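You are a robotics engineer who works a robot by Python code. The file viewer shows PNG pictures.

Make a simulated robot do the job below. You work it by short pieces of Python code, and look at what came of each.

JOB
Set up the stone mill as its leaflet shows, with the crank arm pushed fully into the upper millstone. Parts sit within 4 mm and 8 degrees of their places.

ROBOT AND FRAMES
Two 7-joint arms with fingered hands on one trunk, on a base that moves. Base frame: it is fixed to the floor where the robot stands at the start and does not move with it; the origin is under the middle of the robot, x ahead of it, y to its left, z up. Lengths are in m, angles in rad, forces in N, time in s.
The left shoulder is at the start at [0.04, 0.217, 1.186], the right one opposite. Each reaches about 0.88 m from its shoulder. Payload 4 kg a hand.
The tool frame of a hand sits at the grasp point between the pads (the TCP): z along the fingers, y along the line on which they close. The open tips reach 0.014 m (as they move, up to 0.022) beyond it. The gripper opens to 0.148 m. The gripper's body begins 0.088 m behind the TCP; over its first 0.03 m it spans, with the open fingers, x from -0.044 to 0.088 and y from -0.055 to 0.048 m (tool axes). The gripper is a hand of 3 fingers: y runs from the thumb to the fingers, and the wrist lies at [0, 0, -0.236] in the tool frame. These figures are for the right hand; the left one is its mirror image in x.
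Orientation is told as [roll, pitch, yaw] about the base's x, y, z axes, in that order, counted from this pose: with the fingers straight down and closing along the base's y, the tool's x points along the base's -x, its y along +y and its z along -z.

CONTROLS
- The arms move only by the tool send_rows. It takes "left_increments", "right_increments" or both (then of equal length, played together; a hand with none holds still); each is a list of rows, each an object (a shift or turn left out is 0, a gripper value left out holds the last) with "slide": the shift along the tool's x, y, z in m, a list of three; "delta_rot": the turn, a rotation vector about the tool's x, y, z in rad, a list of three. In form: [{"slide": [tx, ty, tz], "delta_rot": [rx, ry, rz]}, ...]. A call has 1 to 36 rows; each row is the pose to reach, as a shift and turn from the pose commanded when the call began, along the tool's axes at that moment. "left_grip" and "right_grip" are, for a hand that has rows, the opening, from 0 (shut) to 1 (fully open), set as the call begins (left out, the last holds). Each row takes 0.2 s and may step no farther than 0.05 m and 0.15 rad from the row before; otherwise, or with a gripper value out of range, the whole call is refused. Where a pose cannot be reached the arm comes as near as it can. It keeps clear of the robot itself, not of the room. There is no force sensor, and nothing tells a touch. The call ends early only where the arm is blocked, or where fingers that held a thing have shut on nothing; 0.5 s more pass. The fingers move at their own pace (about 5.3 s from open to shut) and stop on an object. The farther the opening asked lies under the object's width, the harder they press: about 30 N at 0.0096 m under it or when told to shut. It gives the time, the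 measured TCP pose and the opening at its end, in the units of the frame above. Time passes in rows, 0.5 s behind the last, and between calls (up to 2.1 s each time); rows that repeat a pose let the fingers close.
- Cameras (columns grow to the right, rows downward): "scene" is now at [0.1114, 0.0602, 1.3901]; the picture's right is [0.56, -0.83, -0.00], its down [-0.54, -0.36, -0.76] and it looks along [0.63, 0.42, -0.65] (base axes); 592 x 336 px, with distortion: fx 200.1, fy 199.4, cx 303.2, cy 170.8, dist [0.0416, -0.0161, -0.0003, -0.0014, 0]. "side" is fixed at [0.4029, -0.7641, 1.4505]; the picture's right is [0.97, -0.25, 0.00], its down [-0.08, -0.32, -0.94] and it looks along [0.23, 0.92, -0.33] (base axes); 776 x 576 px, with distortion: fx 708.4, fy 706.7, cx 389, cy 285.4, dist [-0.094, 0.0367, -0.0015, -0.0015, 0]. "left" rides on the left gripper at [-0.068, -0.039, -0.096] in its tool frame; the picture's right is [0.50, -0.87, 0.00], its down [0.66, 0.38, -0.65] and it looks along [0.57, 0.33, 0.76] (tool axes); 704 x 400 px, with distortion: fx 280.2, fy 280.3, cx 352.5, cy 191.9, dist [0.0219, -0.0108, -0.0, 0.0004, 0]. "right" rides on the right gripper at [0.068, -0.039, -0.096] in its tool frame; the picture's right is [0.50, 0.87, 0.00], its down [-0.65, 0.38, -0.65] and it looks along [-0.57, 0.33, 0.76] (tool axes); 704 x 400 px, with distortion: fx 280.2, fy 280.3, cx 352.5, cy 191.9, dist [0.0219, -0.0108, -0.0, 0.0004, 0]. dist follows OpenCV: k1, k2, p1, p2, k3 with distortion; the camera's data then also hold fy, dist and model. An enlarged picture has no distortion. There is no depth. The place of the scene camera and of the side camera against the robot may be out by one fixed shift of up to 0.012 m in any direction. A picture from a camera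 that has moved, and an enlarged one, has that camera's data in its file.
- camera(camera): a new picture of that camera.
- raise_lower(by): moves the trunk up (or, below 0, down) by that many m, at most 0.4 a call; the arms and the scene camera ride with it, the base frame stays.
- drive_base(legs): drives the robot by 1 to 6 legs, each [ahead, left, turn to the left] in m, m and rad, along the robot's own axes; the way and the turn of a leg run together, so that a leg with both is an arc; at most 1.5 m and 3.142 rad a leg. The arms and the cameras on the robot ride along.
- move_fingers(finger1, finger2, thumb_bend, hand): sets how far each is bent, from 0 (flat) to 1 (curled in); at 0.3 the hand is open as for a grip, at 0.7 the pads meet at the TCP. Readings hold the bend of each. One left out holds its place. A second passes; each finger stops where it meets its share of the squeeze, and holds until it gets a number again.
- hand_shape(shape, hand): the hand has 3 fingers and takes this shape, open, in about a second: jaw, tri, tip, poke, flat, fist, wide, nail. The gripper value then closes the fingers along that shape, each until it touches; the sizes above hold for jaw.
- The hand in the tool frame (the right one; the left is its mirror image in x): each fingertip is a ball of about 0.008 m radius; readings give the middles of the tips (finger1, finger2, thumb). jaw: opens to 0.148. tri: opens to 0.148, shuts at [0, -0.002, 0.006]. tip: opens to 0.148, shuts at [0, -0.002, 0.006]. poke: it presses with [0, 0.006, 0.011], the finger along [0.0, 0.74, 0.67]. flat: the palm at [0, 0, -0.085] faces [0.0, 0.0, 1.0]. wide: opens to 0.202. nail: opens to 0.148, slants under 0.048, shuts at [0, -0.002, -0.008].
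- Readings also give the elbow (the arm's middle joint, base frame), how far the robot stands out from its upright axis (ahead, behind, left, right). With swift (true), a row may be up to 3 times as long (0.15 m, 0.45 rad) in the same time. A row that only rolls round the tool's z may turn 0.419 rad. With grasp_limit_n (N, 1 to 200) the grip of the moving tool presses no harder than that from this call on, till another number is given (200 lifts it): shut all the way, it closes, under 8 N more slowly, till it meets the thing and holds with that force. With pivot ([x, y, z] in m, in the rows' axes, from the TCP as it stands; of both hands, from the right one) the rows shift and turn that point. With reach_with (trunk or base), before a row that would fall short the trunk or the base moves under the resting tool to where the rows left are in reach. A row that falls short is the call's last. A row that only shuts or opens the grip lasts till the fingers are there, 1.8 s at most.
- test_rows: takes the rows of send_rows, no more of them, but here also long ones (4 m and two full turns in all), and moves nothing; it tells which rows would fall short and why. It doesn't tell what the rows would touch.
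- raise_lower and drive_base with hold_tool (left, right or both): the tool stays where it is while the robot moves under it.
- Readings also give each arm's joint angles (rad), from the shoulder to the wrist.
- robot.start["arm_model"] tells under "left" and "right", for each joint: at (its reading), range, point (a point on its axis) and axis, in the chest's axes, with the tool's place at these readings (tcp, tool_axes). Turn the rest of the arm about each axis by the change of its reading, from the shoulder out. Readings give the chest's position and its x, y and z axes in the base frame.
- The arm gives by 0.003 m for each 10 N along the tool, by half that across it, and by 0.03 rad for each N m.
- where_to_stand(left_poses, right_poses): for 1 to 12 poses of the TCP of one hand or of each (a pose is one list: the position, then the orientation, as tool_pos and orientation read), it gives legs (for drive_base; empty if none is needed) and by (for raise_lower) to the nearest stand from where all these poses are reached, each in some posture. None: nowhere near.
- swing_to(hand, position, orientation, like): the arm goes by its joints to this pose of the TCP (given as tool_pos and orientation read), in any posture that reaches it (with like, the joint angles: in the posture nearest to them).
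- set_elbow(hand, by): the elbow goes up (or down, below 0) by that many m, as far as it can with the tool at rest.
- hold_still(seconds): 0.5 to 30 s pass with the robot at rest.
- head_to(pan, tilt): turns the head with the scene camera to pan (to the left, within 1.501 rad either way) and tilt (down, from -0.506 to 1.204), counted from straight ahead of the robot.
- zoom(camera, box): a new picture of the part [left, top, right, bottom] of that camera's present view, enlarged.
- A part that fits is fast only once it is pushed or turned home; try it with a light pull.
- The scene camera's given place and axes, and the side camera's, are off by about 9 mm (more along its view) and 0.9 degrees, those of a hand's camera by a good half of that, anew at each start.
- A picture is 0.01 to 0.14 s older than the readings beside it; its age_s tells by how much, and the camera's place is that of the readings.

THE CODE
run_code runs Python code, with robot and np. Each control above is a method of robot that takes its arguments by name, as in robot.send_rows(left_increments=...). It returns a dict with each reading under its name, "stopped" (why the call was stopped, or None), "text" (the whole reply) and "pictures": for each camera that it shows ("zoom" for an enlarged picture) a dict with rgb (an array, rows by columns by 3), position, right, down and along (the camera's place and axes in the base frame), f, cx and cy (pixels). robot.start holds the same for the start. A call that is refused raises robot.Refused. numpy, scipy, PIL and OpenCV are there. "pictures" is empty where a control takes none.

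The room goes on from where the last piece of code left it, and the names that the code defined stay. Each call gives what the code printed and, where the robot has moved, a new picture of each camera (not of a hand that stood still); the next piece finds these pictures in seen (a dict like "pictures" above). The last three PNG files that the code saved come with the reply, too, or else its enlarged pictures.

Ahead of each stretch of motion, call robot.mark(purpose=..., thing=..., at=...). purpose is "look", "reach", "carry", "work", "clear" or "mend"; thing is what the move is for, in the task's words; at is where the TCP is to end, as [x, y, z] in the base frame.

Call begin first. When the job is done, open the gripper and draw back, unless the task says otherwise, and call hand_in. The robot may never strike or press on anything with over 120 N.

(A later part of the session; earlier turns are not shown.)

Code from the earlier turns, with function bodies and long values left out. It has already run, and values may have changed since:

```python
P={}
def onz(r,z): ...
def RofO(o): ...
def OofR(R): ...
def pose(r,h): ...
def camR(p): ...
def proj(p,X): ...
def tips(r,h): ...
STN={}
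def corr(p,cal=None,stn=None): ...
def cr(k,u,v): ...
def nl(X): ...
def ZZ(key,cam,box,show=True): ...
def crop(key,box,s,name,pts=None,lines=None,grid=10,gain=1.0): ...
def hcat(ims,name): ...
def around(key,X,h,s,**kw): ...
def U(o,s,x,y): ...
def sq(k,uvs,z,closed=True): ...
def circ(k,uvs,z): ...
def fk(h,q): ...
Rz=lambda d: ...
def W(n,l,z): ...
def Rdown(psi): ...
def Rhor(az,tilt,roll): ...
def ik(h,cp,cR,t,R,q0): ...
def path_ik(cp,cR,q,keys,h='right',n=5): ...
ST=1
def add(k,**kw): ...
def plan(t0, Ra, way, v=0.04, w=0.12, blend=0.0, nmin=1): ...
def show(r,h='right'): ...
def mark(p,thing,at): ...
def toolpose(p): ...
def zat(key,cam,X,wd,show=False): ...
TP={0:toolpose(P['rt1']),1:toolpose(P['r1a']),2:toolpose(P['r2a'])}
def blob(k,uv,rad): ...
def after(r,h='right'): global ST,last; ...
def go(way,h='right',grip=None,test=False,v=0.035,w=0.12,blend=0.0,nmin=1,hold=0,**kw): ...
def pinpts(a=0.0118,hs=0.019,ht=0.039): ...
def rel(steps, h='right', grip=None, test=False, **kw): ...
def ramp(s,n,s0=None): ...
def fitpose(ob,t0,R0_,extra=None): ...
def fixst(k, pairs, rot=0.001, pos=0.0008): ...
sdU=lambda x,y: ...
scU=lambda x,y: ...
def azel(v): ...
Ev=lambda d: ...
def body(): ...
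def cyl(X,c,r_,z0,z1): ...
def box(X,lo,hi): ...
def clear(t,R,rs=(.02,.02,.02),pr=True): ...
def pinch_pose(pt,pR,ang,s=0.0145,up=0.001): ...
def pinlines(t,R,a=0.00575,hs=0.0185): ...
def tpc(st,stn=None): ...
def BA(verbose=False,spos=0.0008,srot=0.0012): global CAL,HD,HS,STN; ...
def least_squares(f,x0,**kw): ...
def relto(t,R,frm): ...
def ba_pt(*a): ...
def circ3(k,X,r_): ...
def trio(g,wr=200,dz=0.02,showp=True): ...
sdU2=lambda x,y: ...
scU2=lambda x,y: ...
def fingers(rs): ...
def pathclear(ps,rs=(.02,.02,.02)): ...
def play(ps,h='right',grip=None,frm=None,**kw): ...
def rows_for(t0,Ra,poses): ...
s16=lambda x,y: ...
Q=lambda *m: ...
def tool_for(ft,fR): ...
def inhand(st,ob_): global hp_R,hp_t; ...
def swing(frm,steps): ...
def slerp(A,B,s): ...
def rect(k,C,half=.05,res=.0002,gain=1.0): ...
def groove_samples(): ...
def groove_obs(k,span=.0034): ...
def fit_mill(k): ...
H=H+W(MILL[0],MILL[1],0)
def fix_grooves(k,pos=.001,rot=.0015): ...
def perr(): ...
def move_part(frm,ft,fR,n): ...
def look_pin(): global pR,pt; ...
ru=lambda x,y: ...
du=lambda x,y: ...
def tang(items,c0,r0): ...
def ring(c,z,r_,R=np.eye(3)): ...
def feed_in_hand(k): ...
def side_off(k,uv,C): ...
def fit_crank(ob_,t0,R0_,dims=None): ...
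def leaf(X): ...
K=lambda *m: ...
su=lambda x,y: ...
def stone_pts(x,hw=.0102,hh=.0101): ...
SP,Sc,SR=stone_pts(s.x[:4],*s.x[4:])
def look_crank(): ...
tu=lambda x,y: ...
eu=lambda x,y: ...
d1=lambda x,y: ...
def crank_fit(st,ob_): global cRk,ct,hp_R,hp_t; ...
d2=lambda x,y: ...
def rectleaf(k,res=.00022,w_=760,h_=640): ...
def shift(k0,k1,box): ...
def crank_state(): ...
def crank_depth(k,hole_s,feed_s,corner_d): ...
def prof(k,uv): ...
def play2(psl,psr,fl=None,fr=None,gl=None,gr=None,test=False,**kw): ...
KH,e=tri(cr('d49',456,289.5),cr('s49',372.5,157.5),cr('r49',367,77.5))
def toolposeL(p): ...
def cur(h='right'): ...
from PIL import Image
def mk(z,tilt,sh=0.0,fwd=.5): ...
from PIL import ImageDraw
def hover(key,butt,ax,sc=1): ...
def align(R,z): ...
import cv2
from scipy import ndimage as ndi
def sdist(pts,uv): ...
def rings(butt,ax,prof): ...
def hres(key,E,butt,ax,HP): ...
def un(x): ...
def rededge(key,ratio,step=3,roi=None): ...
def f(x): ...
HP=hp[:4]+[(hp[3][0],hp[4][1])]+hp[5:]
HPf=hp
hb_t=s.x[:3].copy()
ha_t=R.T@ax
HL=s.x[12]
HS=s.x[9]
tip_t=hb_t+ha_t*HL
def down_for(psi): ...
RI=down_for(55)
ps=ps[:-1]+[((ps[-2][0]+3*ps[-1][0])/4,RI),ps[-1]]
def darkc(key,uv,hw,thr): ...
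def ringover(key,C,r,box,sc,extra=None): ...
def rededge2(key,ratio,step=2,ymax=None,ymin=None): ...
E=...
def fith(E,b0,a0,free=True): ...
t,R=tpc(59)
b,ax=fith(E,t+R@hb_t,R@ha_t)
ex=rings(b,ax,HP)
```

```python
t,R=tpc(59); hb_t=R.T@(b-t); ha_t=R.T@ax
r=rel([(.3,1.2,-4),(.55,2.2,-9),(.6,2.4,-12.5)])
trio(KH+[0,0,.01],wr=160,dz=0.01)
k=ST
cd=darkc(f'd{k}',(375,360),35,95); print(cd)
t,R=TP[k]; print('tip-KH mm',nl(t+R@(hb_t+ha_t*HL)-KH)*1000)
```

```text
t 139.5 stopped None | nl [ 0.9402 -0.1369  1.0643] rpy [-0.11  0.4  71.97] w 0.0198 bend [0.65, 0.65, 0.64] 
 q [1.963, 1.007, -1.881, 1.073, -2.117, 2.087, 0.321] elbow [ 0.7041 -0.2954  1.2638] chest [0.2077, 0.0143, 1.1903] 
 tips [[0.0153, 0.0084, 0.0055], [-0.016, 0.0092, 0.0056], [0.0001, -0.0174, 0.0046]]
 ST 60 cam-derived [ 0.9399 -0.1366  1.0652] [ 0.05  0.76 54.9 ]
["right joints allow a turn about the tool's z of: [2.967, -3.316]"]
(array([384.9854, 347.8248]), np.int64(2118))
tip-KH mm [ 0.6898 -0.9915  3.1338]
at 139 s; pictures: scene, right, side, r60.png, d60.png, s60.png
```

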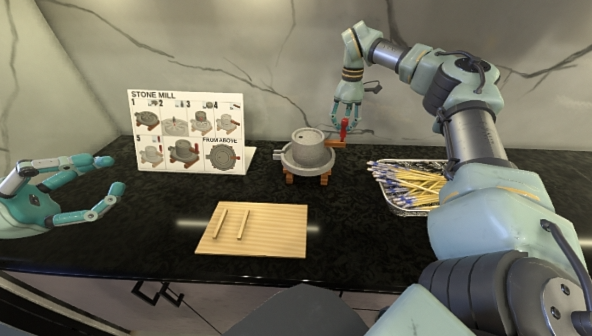

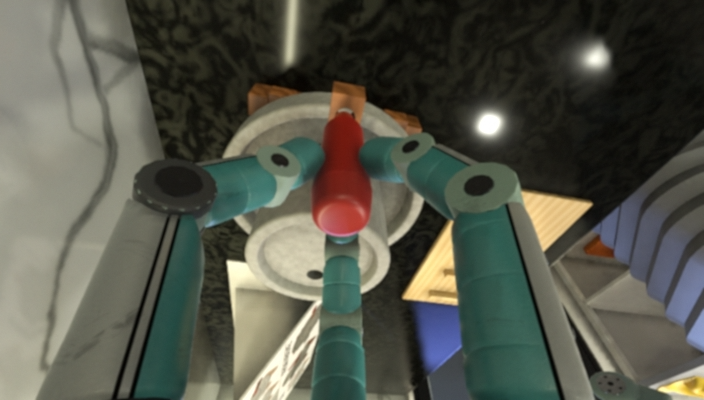

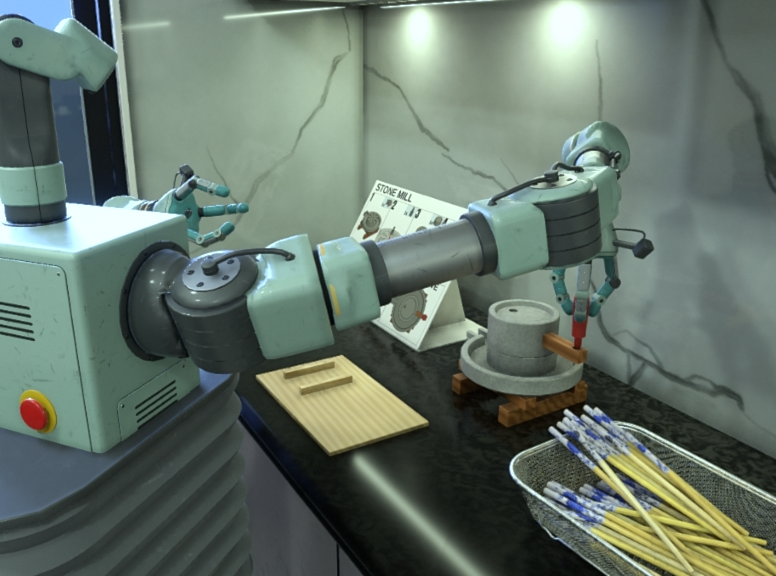

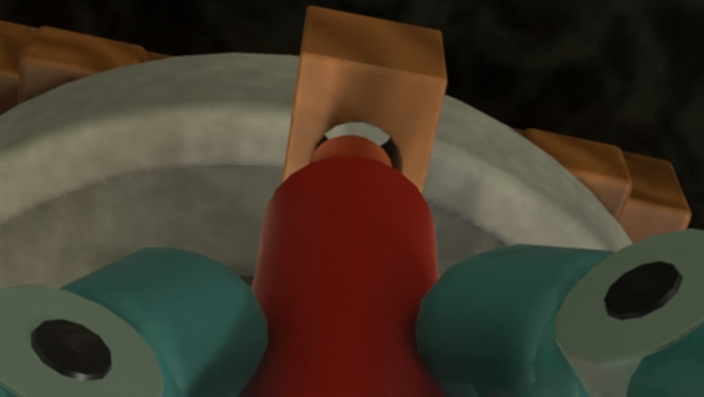

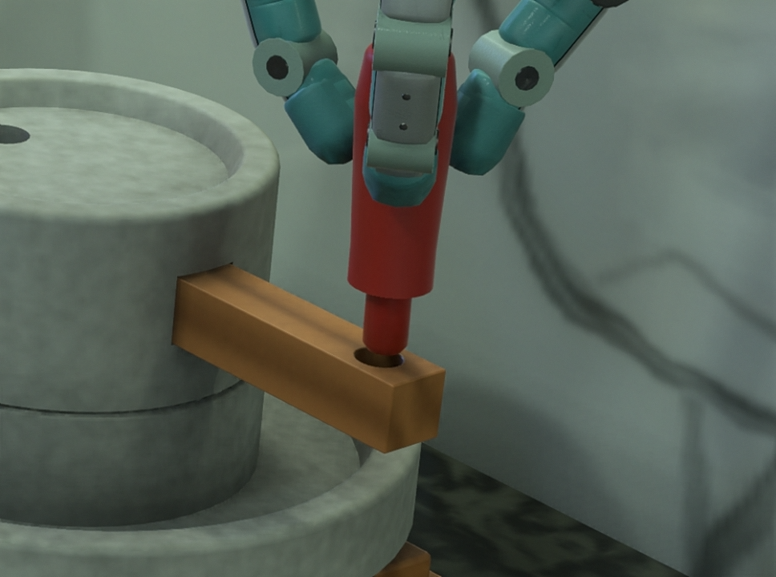

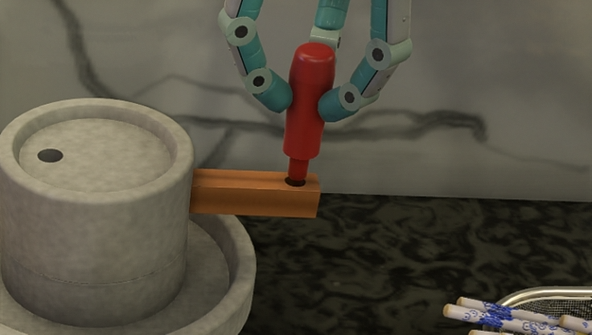

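```python
fixst('s60',[('s60',KH,np.array([294.66,180.99]))])
E={'d60':rededge2('d60',1.35,ymax=322),'s60':rededge2('s60',1.55,1,ymax=168)}
roi=np.zeros((576,776),bool); 
def edges(k,ratio,box,step=1):
    roi=np.zeros(P[k]['rgb'].shape[:2],bool); roi[box[1]:box[3],box[0]:box[2]]=True
    e=rededge(k,ratio,step,roi); return e[(e[:,0]>box[0]+2)&(e[:,0]<box[2]-3)&(e[:,1]>box[1]+2)&(e[:,1]<box[3]-4)]
E={'d60':edges('d60',1.35,(342,0,470,316),2),'s60':edges('s60',1.55,(260,0,360,170))}
t,R=TP[60]; b,ax=fith(E,t+R@hb_t,R@ha_t)
ex=rings(b,ax,HP)
ringover('r60',KH,.0065,(250,90,460,230),4,ex).save('a.png'); ringover('d60',KH,.0065,(320,260,470,390),5,ex).save('b.png'); ringover('s60',KH,.0065,(260,130,340,200),8,ex).save('c.png')
```

```text
('scene', 60) shift nl mm [-0.0206 -0.2746  0.0446] res [ 0.2 -0. ]
{'d60': 245, 's60': 203} med 0.4 dr [-0.1542 -0.124 ] tip-KH [ 0.89 -0.86  2.88] shoulder-KH [ 0.71 -0.64 21.54] tilt deg [ 0.56 -0.66]
at 139 s; pictures: a.png, b.png, c.png
```

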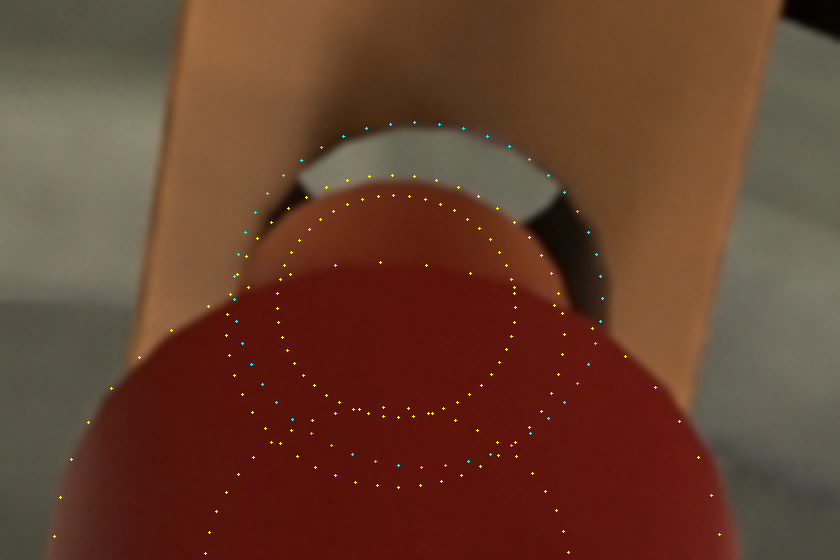

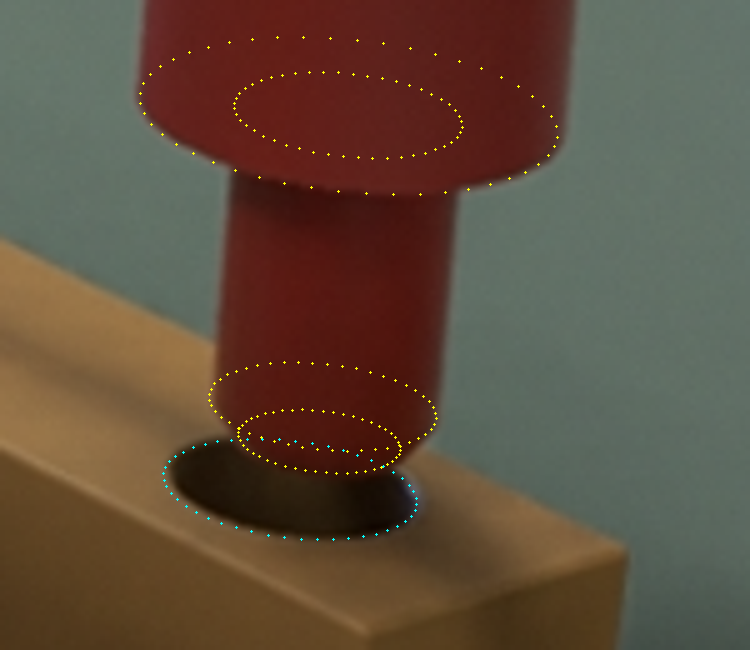

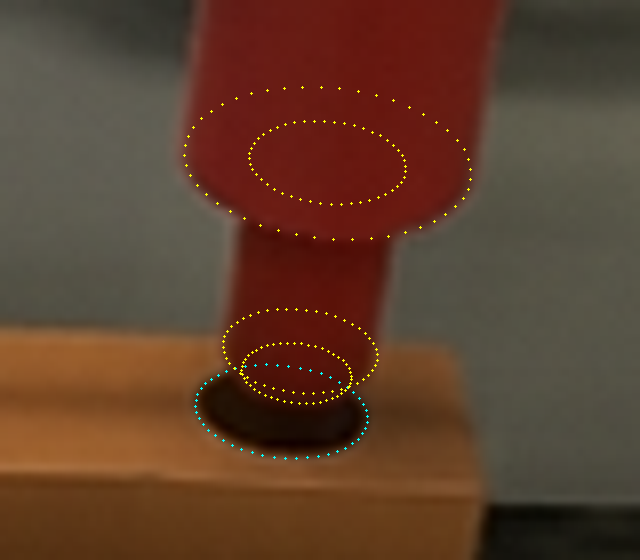

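```python
t,R=TP[60]; hb_t=R.T@(b-t); ha_t=R.T@ax
mark('work','handle',t+W(-.001,.001,-.022))
r=rel([(-.9,1.0,-1),(-1.0,1.1,-3.5),(-1.0,1.1,-7),(-1.0,1.1,-11),(-1.0,1.1,-14)])
trio(KH+[0,0,.01],wr=160,dz=0.01)
k=ST; t,R=TP[k]; print('tip-KH mm',nl(t+R@(hb_t+ha_t*HL)-KH)*1000)
STN[('scene',k)]=STN[('scene',60)]
E={f'd{k}':edges(f'd{k}',1.6,(335,0,470,316),2),f's{k}':edges(f's{k}',1.55,(260,0,360,170))}
b,ax=fith(E,t+R@hb_t,R@ha_t)
```

```text
t 140.9 stopped None | nl [ 0.939  -0.1353  1.0508] rpy [-0.11  0.4  71.97] w 0.0198 bend [0.65, 0.65, 0.64] 
 q [1.93, 1.019, -1.864, 1.1, -2.11, 2.054, 0.356] elbow [ 0.7085 -0.2985  1.2566] chest [0.2077, 0.0142, 1.1903] 
 tips [[0.0153, 0.0084, 0.0055], [-0.016, 0.0092, 0.0056], [0.0001, -0.0174, 0.0046]]
 ST 61 cam-derived [ 0.9391 -0.1352  1.0511] [ 0.06  0.76 54.95]
["right joints allow a turn about the tool's z of: [2.967, -3.316]"]
tip-KH mm [  0.06     0.5286 -11.2001]
{'d61': 186, 's61': 154} med 0.43 dr [-0.3253  0.    ] tip-KH [ -0.1    0.25 -10.74] shoulder-KH [-0.31  0.54  7.91] tilt deg [ 0.64 -0.9 ]
at 141 s; pictures: scene, right, side, r61.png, d61.png, s61.png
```

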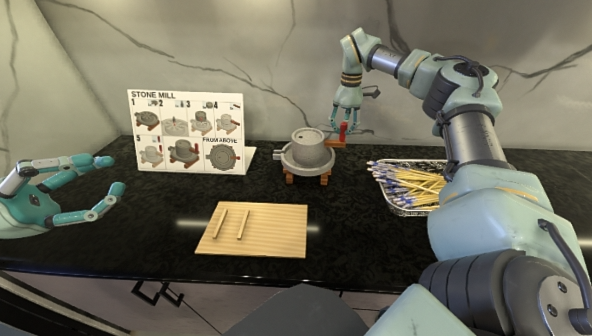

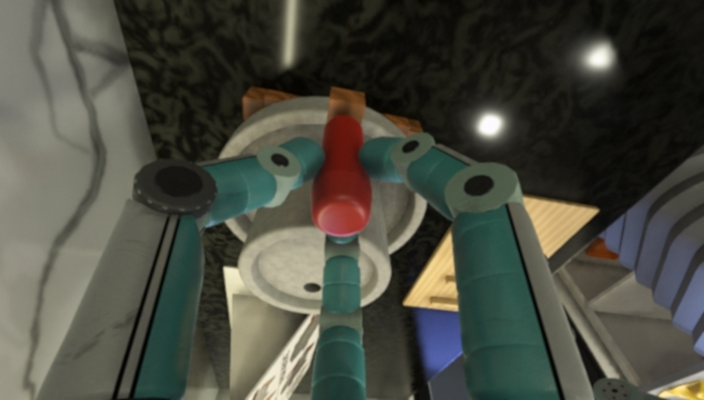

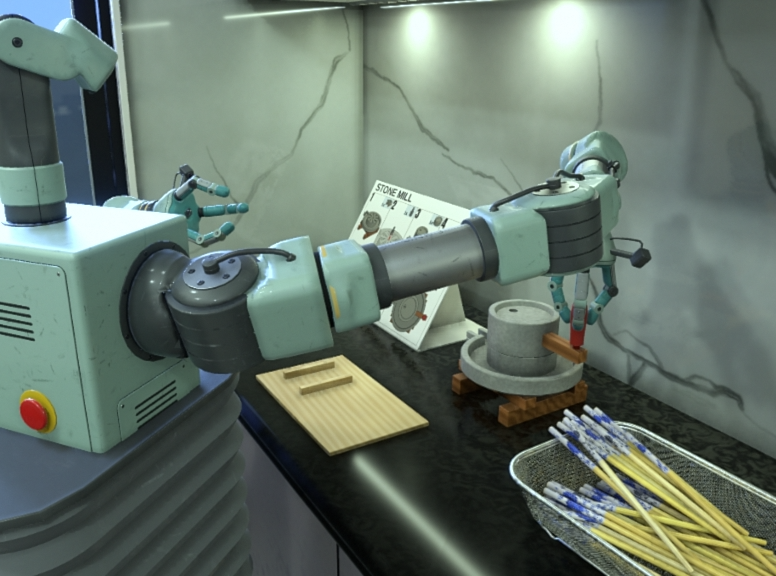

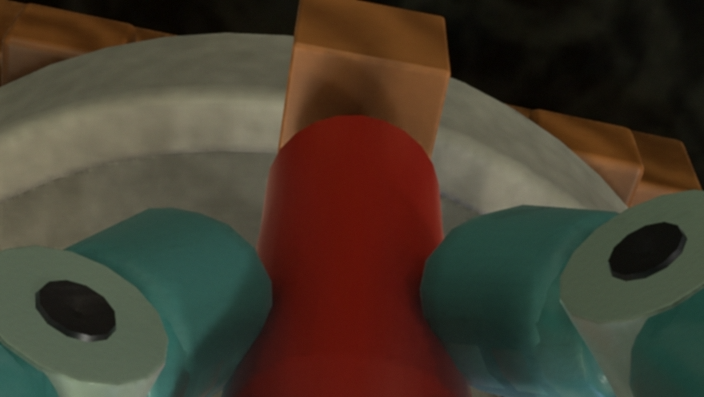

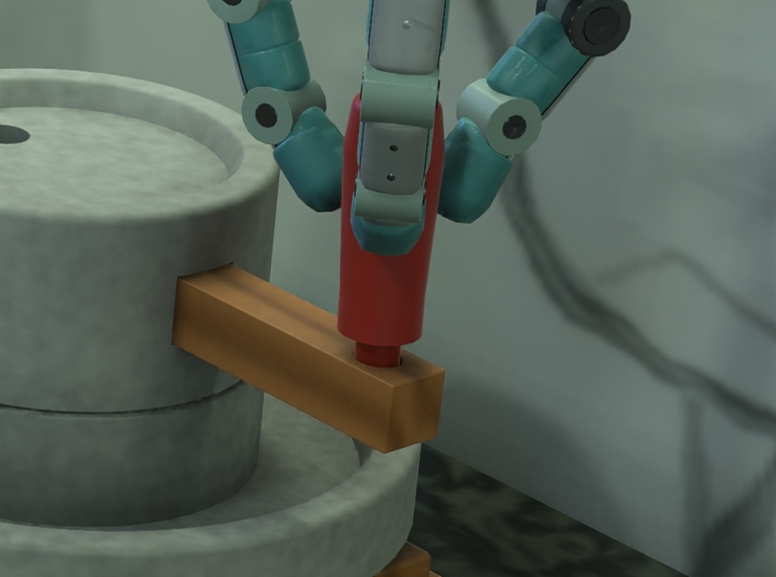

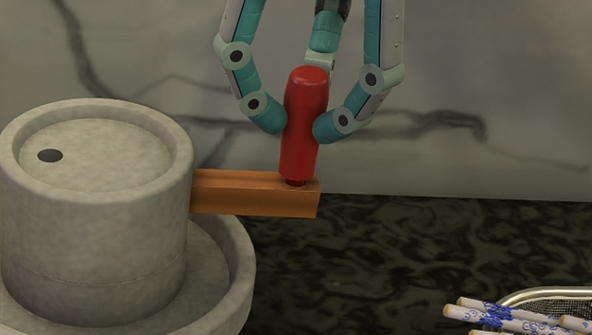

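```python
r=rel([(.1,-.1,-3),(.1,-.1,-6),(.1,-.1,-8),(.1,-.1,-9.2)])
trio(KH+[0,0,.01],wr=160,dz=0.01)
k=ST; t,R=TP[k]; print('tip-KH mm',nl(t+R@(hb_t+ha_t*HL)-KH)*1000)
STN[('scene',k)]=STN[('scene',60)]
E={f'd{k}':edges(f'd{k}',1.8,(332,0,470,380),2),f's{k}':edges(f's{k}',1.55,(260,0,360,170))}
b,ax=fith(E,t+R@hb_t,R@ha_t)
```

```text
t 142.2 stopped None | nl [ 0.9377 -0.1353  1.0431] rpy [-0.17  0.34 71.91] w 0.0194 bend [0.65, 0.65, 0.64] 
 q [1.909, 1.021, -1.855, 1.103, -2.105, 2.033, 0.368] elbow [ 0.7081 -0.2982  1.2537] chest [0.2054, 0.0134, 1.1897] 
 tips [[0.0153, 0.0084, 0.0055], [-0.0153, 0.0087, 0.0068], [0.0001, -0.0174, 0.0046]]
 ST 62 cam-derived [ 0.9398 -0.1355  1.0429] [ 0.    0.57 54.9 ]
["right joints allow a turn about the tool's z of: [2.967, -3.316]"]
tip-KH mm [  0.9344   0.3537 -19.3833]
{'d62': 242, 's62': 130} med 0.61 dr [-0.4187 -4.9722] tip-KH [ -0.4   -0.37 -18.61] shoulder-KH [-0.37 -0.    0.04] tilt deg [-0.11 -1.12]
at 142 s; pictures: scene, right, side, r62.png, d62.png, s62.png
```

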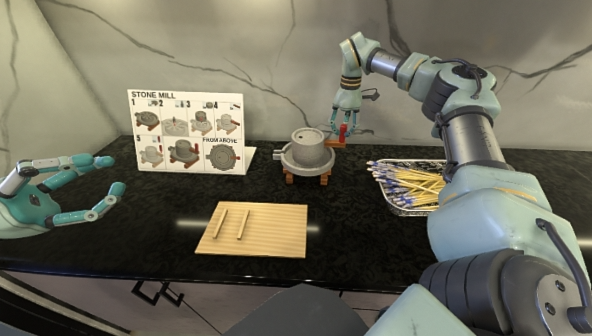

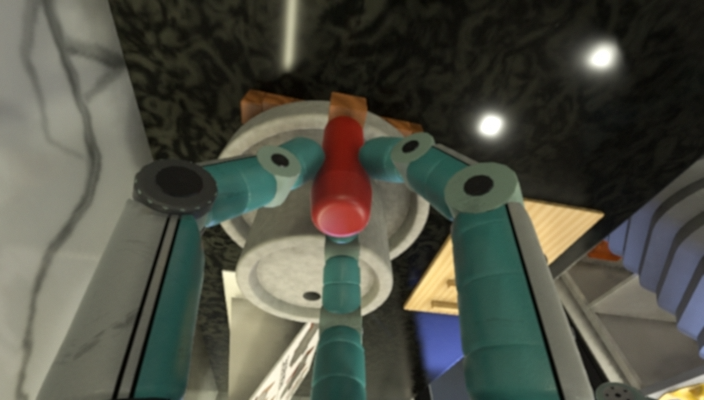

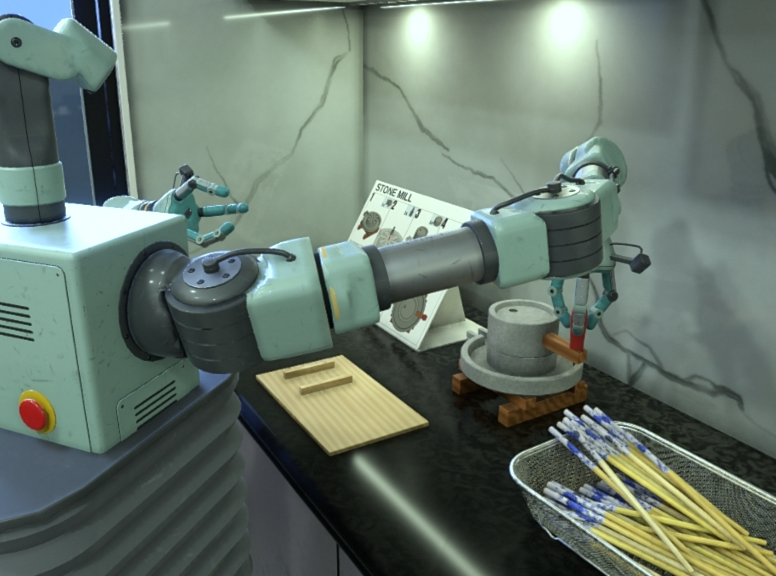

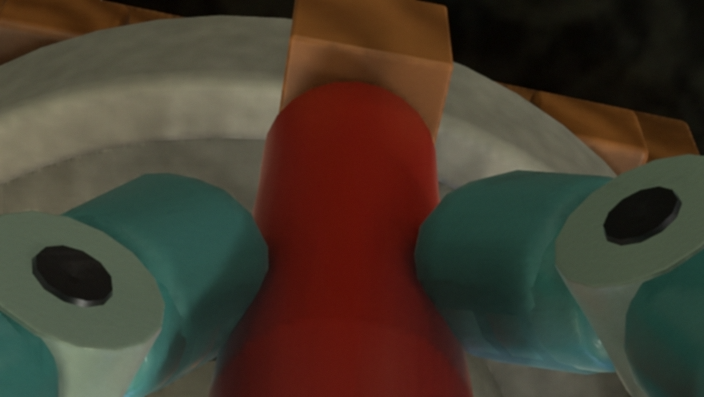

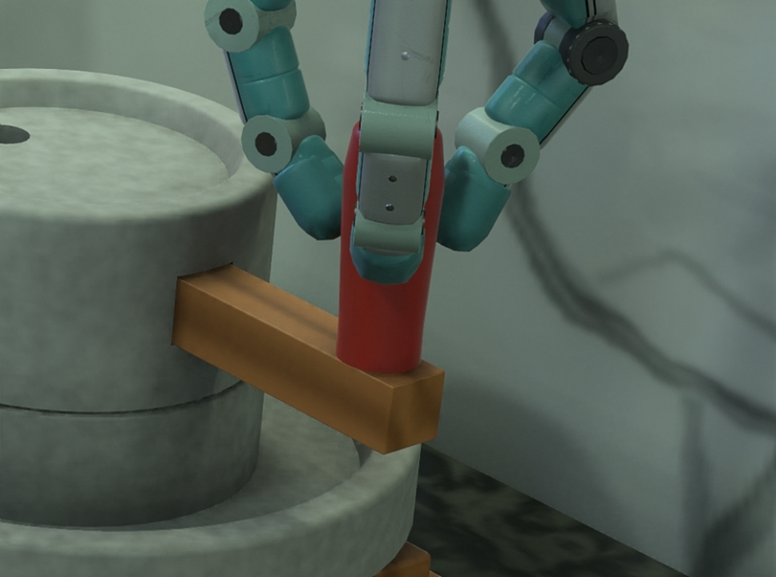

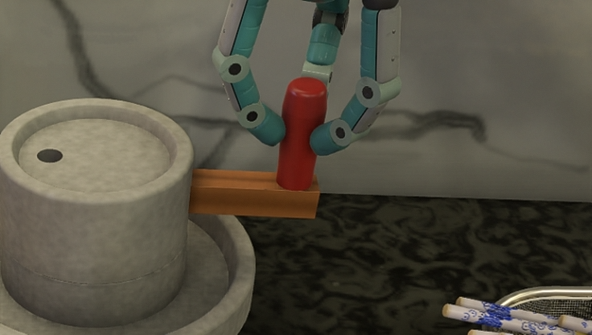

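```python
t,R=cur(); end=t+W(-.13,-.05,.11)
mark('clear','handle',end)
t1=t+[0,0,.001]
ps=[(t1,R)]*5+plan(t1,R,[(t+[0,0,.075],R),(end,R)],v=0.03,blend=.8)
for p_ in ps: print((nl(p_[0]-t)*1000).round(0),end=' ')
print()
r=play(ps,grip=0.4,frm=(t,R))
k=ST; zat(f'd{k}','side',KH+[0,0,.02],129,True); zat(f's{k}','scene',KH+W(0,.09,-.03),120,True); zat(f'r{k}','right',KH+W(0,.06,0),330,True)
```

```text
[0. 0. 1.] [0. 0. 1.] [0. 0. 1.] [0. 0. 1.] [0. 0. 1.] [ 0.  0. 12.] [ 0.  0. 33.] [-2. -1. 62.] [-21.  -8.  81.] [-48. -18.  88.] [-74. -29.  95.] [-101.  -39.  102.] [-120.  -46.  107.] [-130.  -50.  110.] 
t 145.6 stopped None | nl [ 0.8092 -0.1837  1.151 ] rpy [-0.29  0.69 71.85] w 0.0586 bend [0.54, 0.54, 0.54] 
 q [2.407, 1.253, -1.998, 1.655, -2.283, 2.501, 0.396] elbow [ 0.6565 -0.3912  1.2841] chest [0.2056, 0.0133, 1.1897] 
 tips [[0.0327, 0.0191, 0.0059], [-0.0313, 0.0188, 0.0066], [-0.0002, -0.0372, 0.0065]]
 ST 63 cam-derived [ 0.8099 -0.1853  1.151 ] [-0.23  0.97 54.89]
["right joints allow a turn about the tool's z of: [2.793, -3.491]"]
at 146 s; pictures: scene, right, side, d63.png, s63.png, r63.png
```

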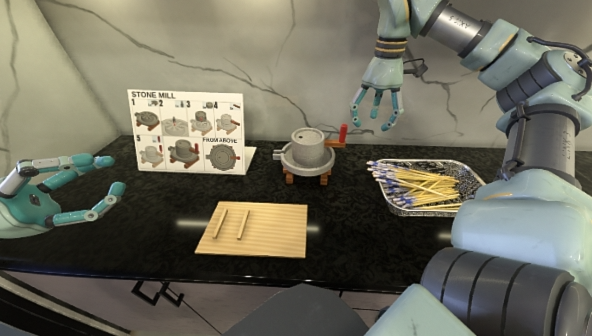

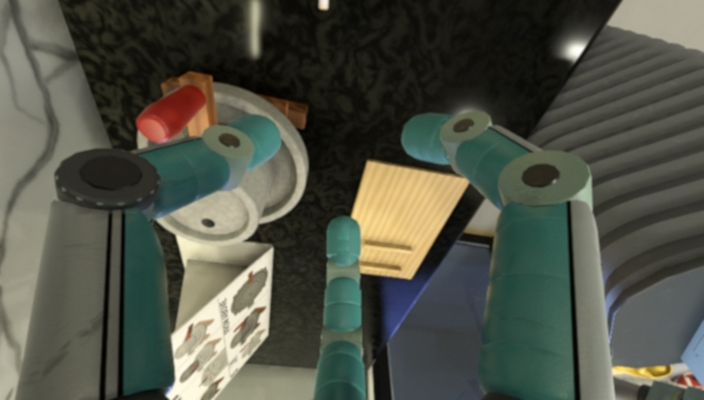

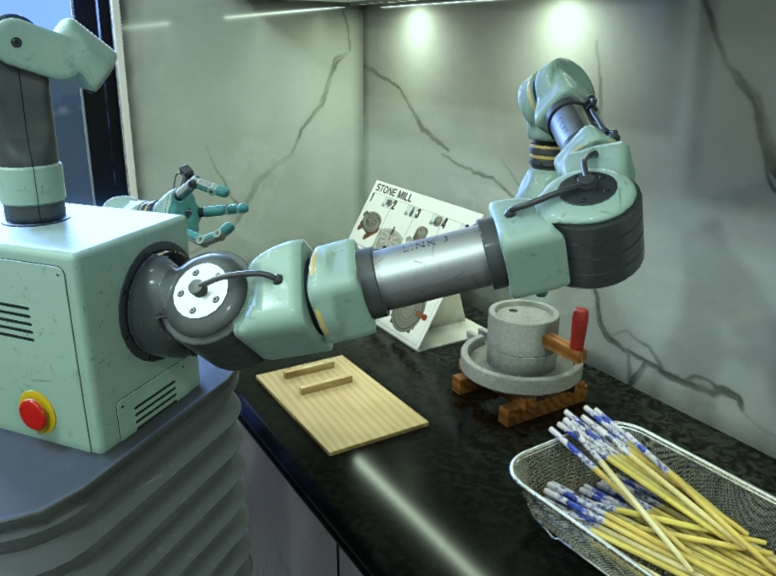

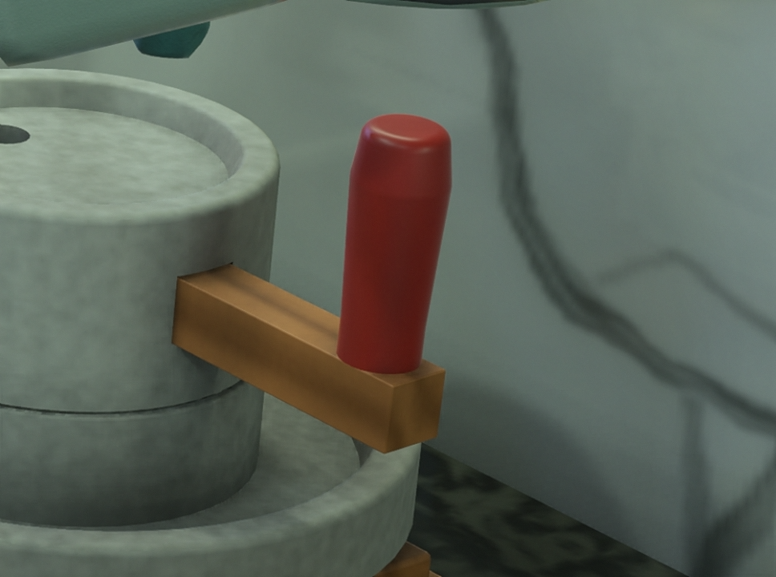

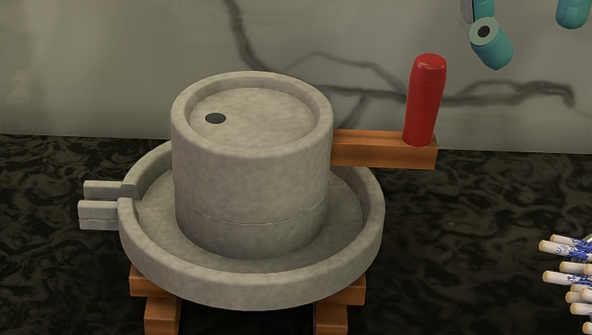

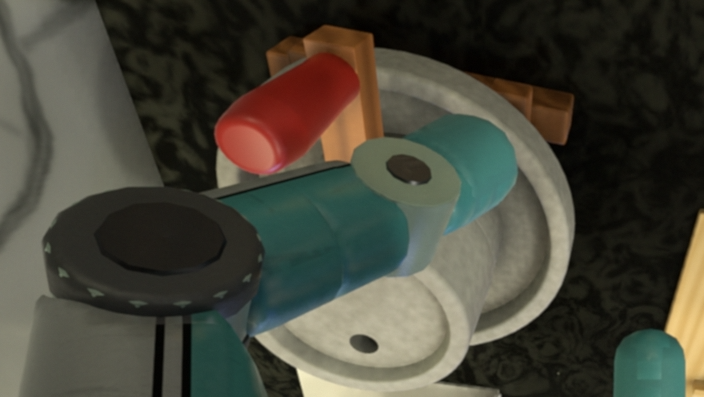

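```python
STN[('scene',63)]=STN[('scene',60)]
E={'d63':edges('d63',1.8,(330,90,470,382),2),'s63':edges('s63',1.55,(395,40,460,128)),}
HP_keep=HPf; HPf=HPf[:4]+[(.05,.005),(.06,.005),(.061,.004)]
b,ax=fith(E,KH+np.array([0,0,HS]),np.array([0,0,-1.])); HPf=HP_keep
sh=b+ax*HS
print('handle from stone centre',(nl(sh-Sc)*1000).round(1),'from mill axis',(nl(sh-H)*1000).round(1))
def mv(a,b_,box):
    A=cv2.cvtColor(P[a]['rgb'],cv2.COLOR_RGB2GRAY); Bq=cv2.cvtColor(P[b_]['rgb'],cv2.COLOR_RGB2GRAY)
    m=cv2.matchTemplate(Bq[box[1]-8:box[3]+8,box[0]-8:box[2]+8],A[box[1]:box[3],box[0]:box[2]],cv2.TM_CCOEFF_NORMED); j=np.unravel_index(m.argmax(),m.shape); return j[1]-8,j[0]-8,round(float(m.max()),3)
print('crank end px shift',mv('d59','d63',(370,385,460,465)),'stone',mv('d59','d63',(150,75,300,330)))
ZZ('lf63','scene',(160,128,258,184),True)
now=robot.camera(camera='side')['pictures']['side']['rgb']; st0=robot.start['pictures']['side']['rgb']
Image.fromarray(np.concatenate([st0[160:,230:],now[160:,230:]],1)).save('cmp.png')
zat('d63w','side',H+W(0,-.02,.01),220,True);
```

```text
{'d63': 349, 's63': 158} med 0.58 dr [-0.3374  0.    ] tip-KH [  0.88   1.46 -19.  ] shoulder-KH [ 0.74  0.81 -0.35] tilt deg [0.45 2.  ]
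handle from stone centre [   1.8 -122.8   38.2] from mill axis [   0.4 -121.9   38.2]
crank end px shift (np.int64(0), np.int64(0), 0.997) stone (np.int64(0), np.int64(0), 0.968)
at 146 s; pictures: lf63.png, cmp.png, d63w.png
```

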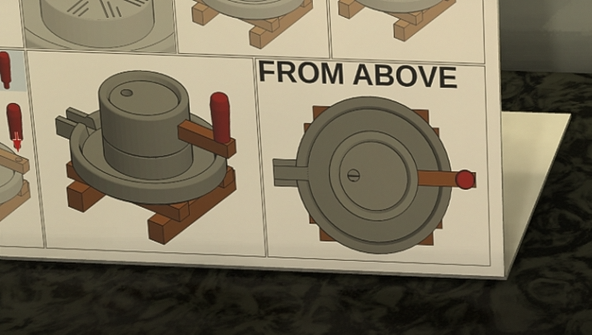

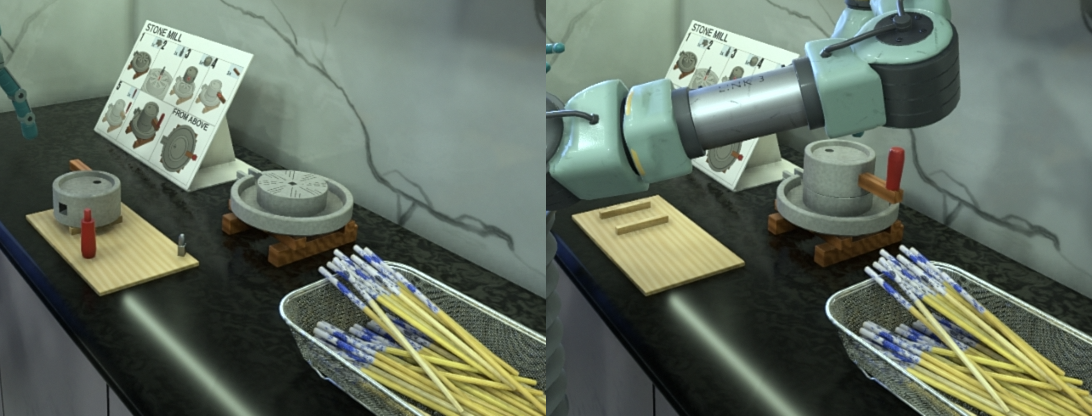

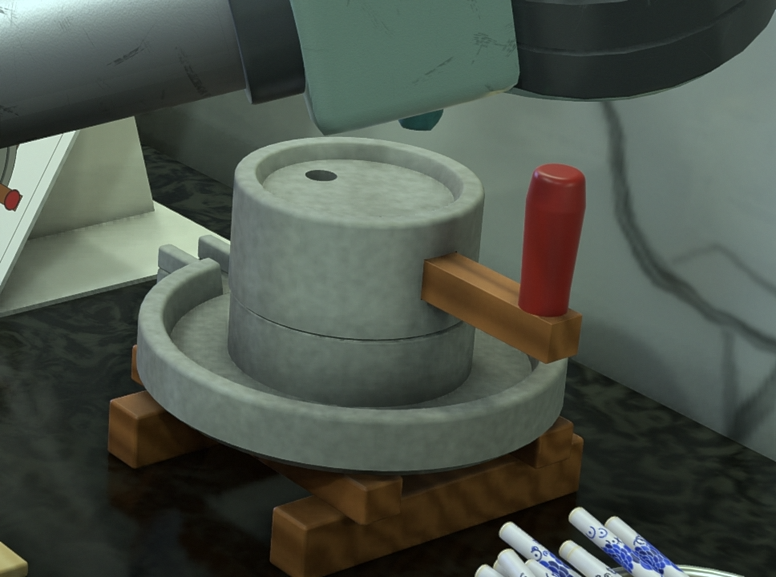

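Request:
hand_in()

```text
Handed in.
```

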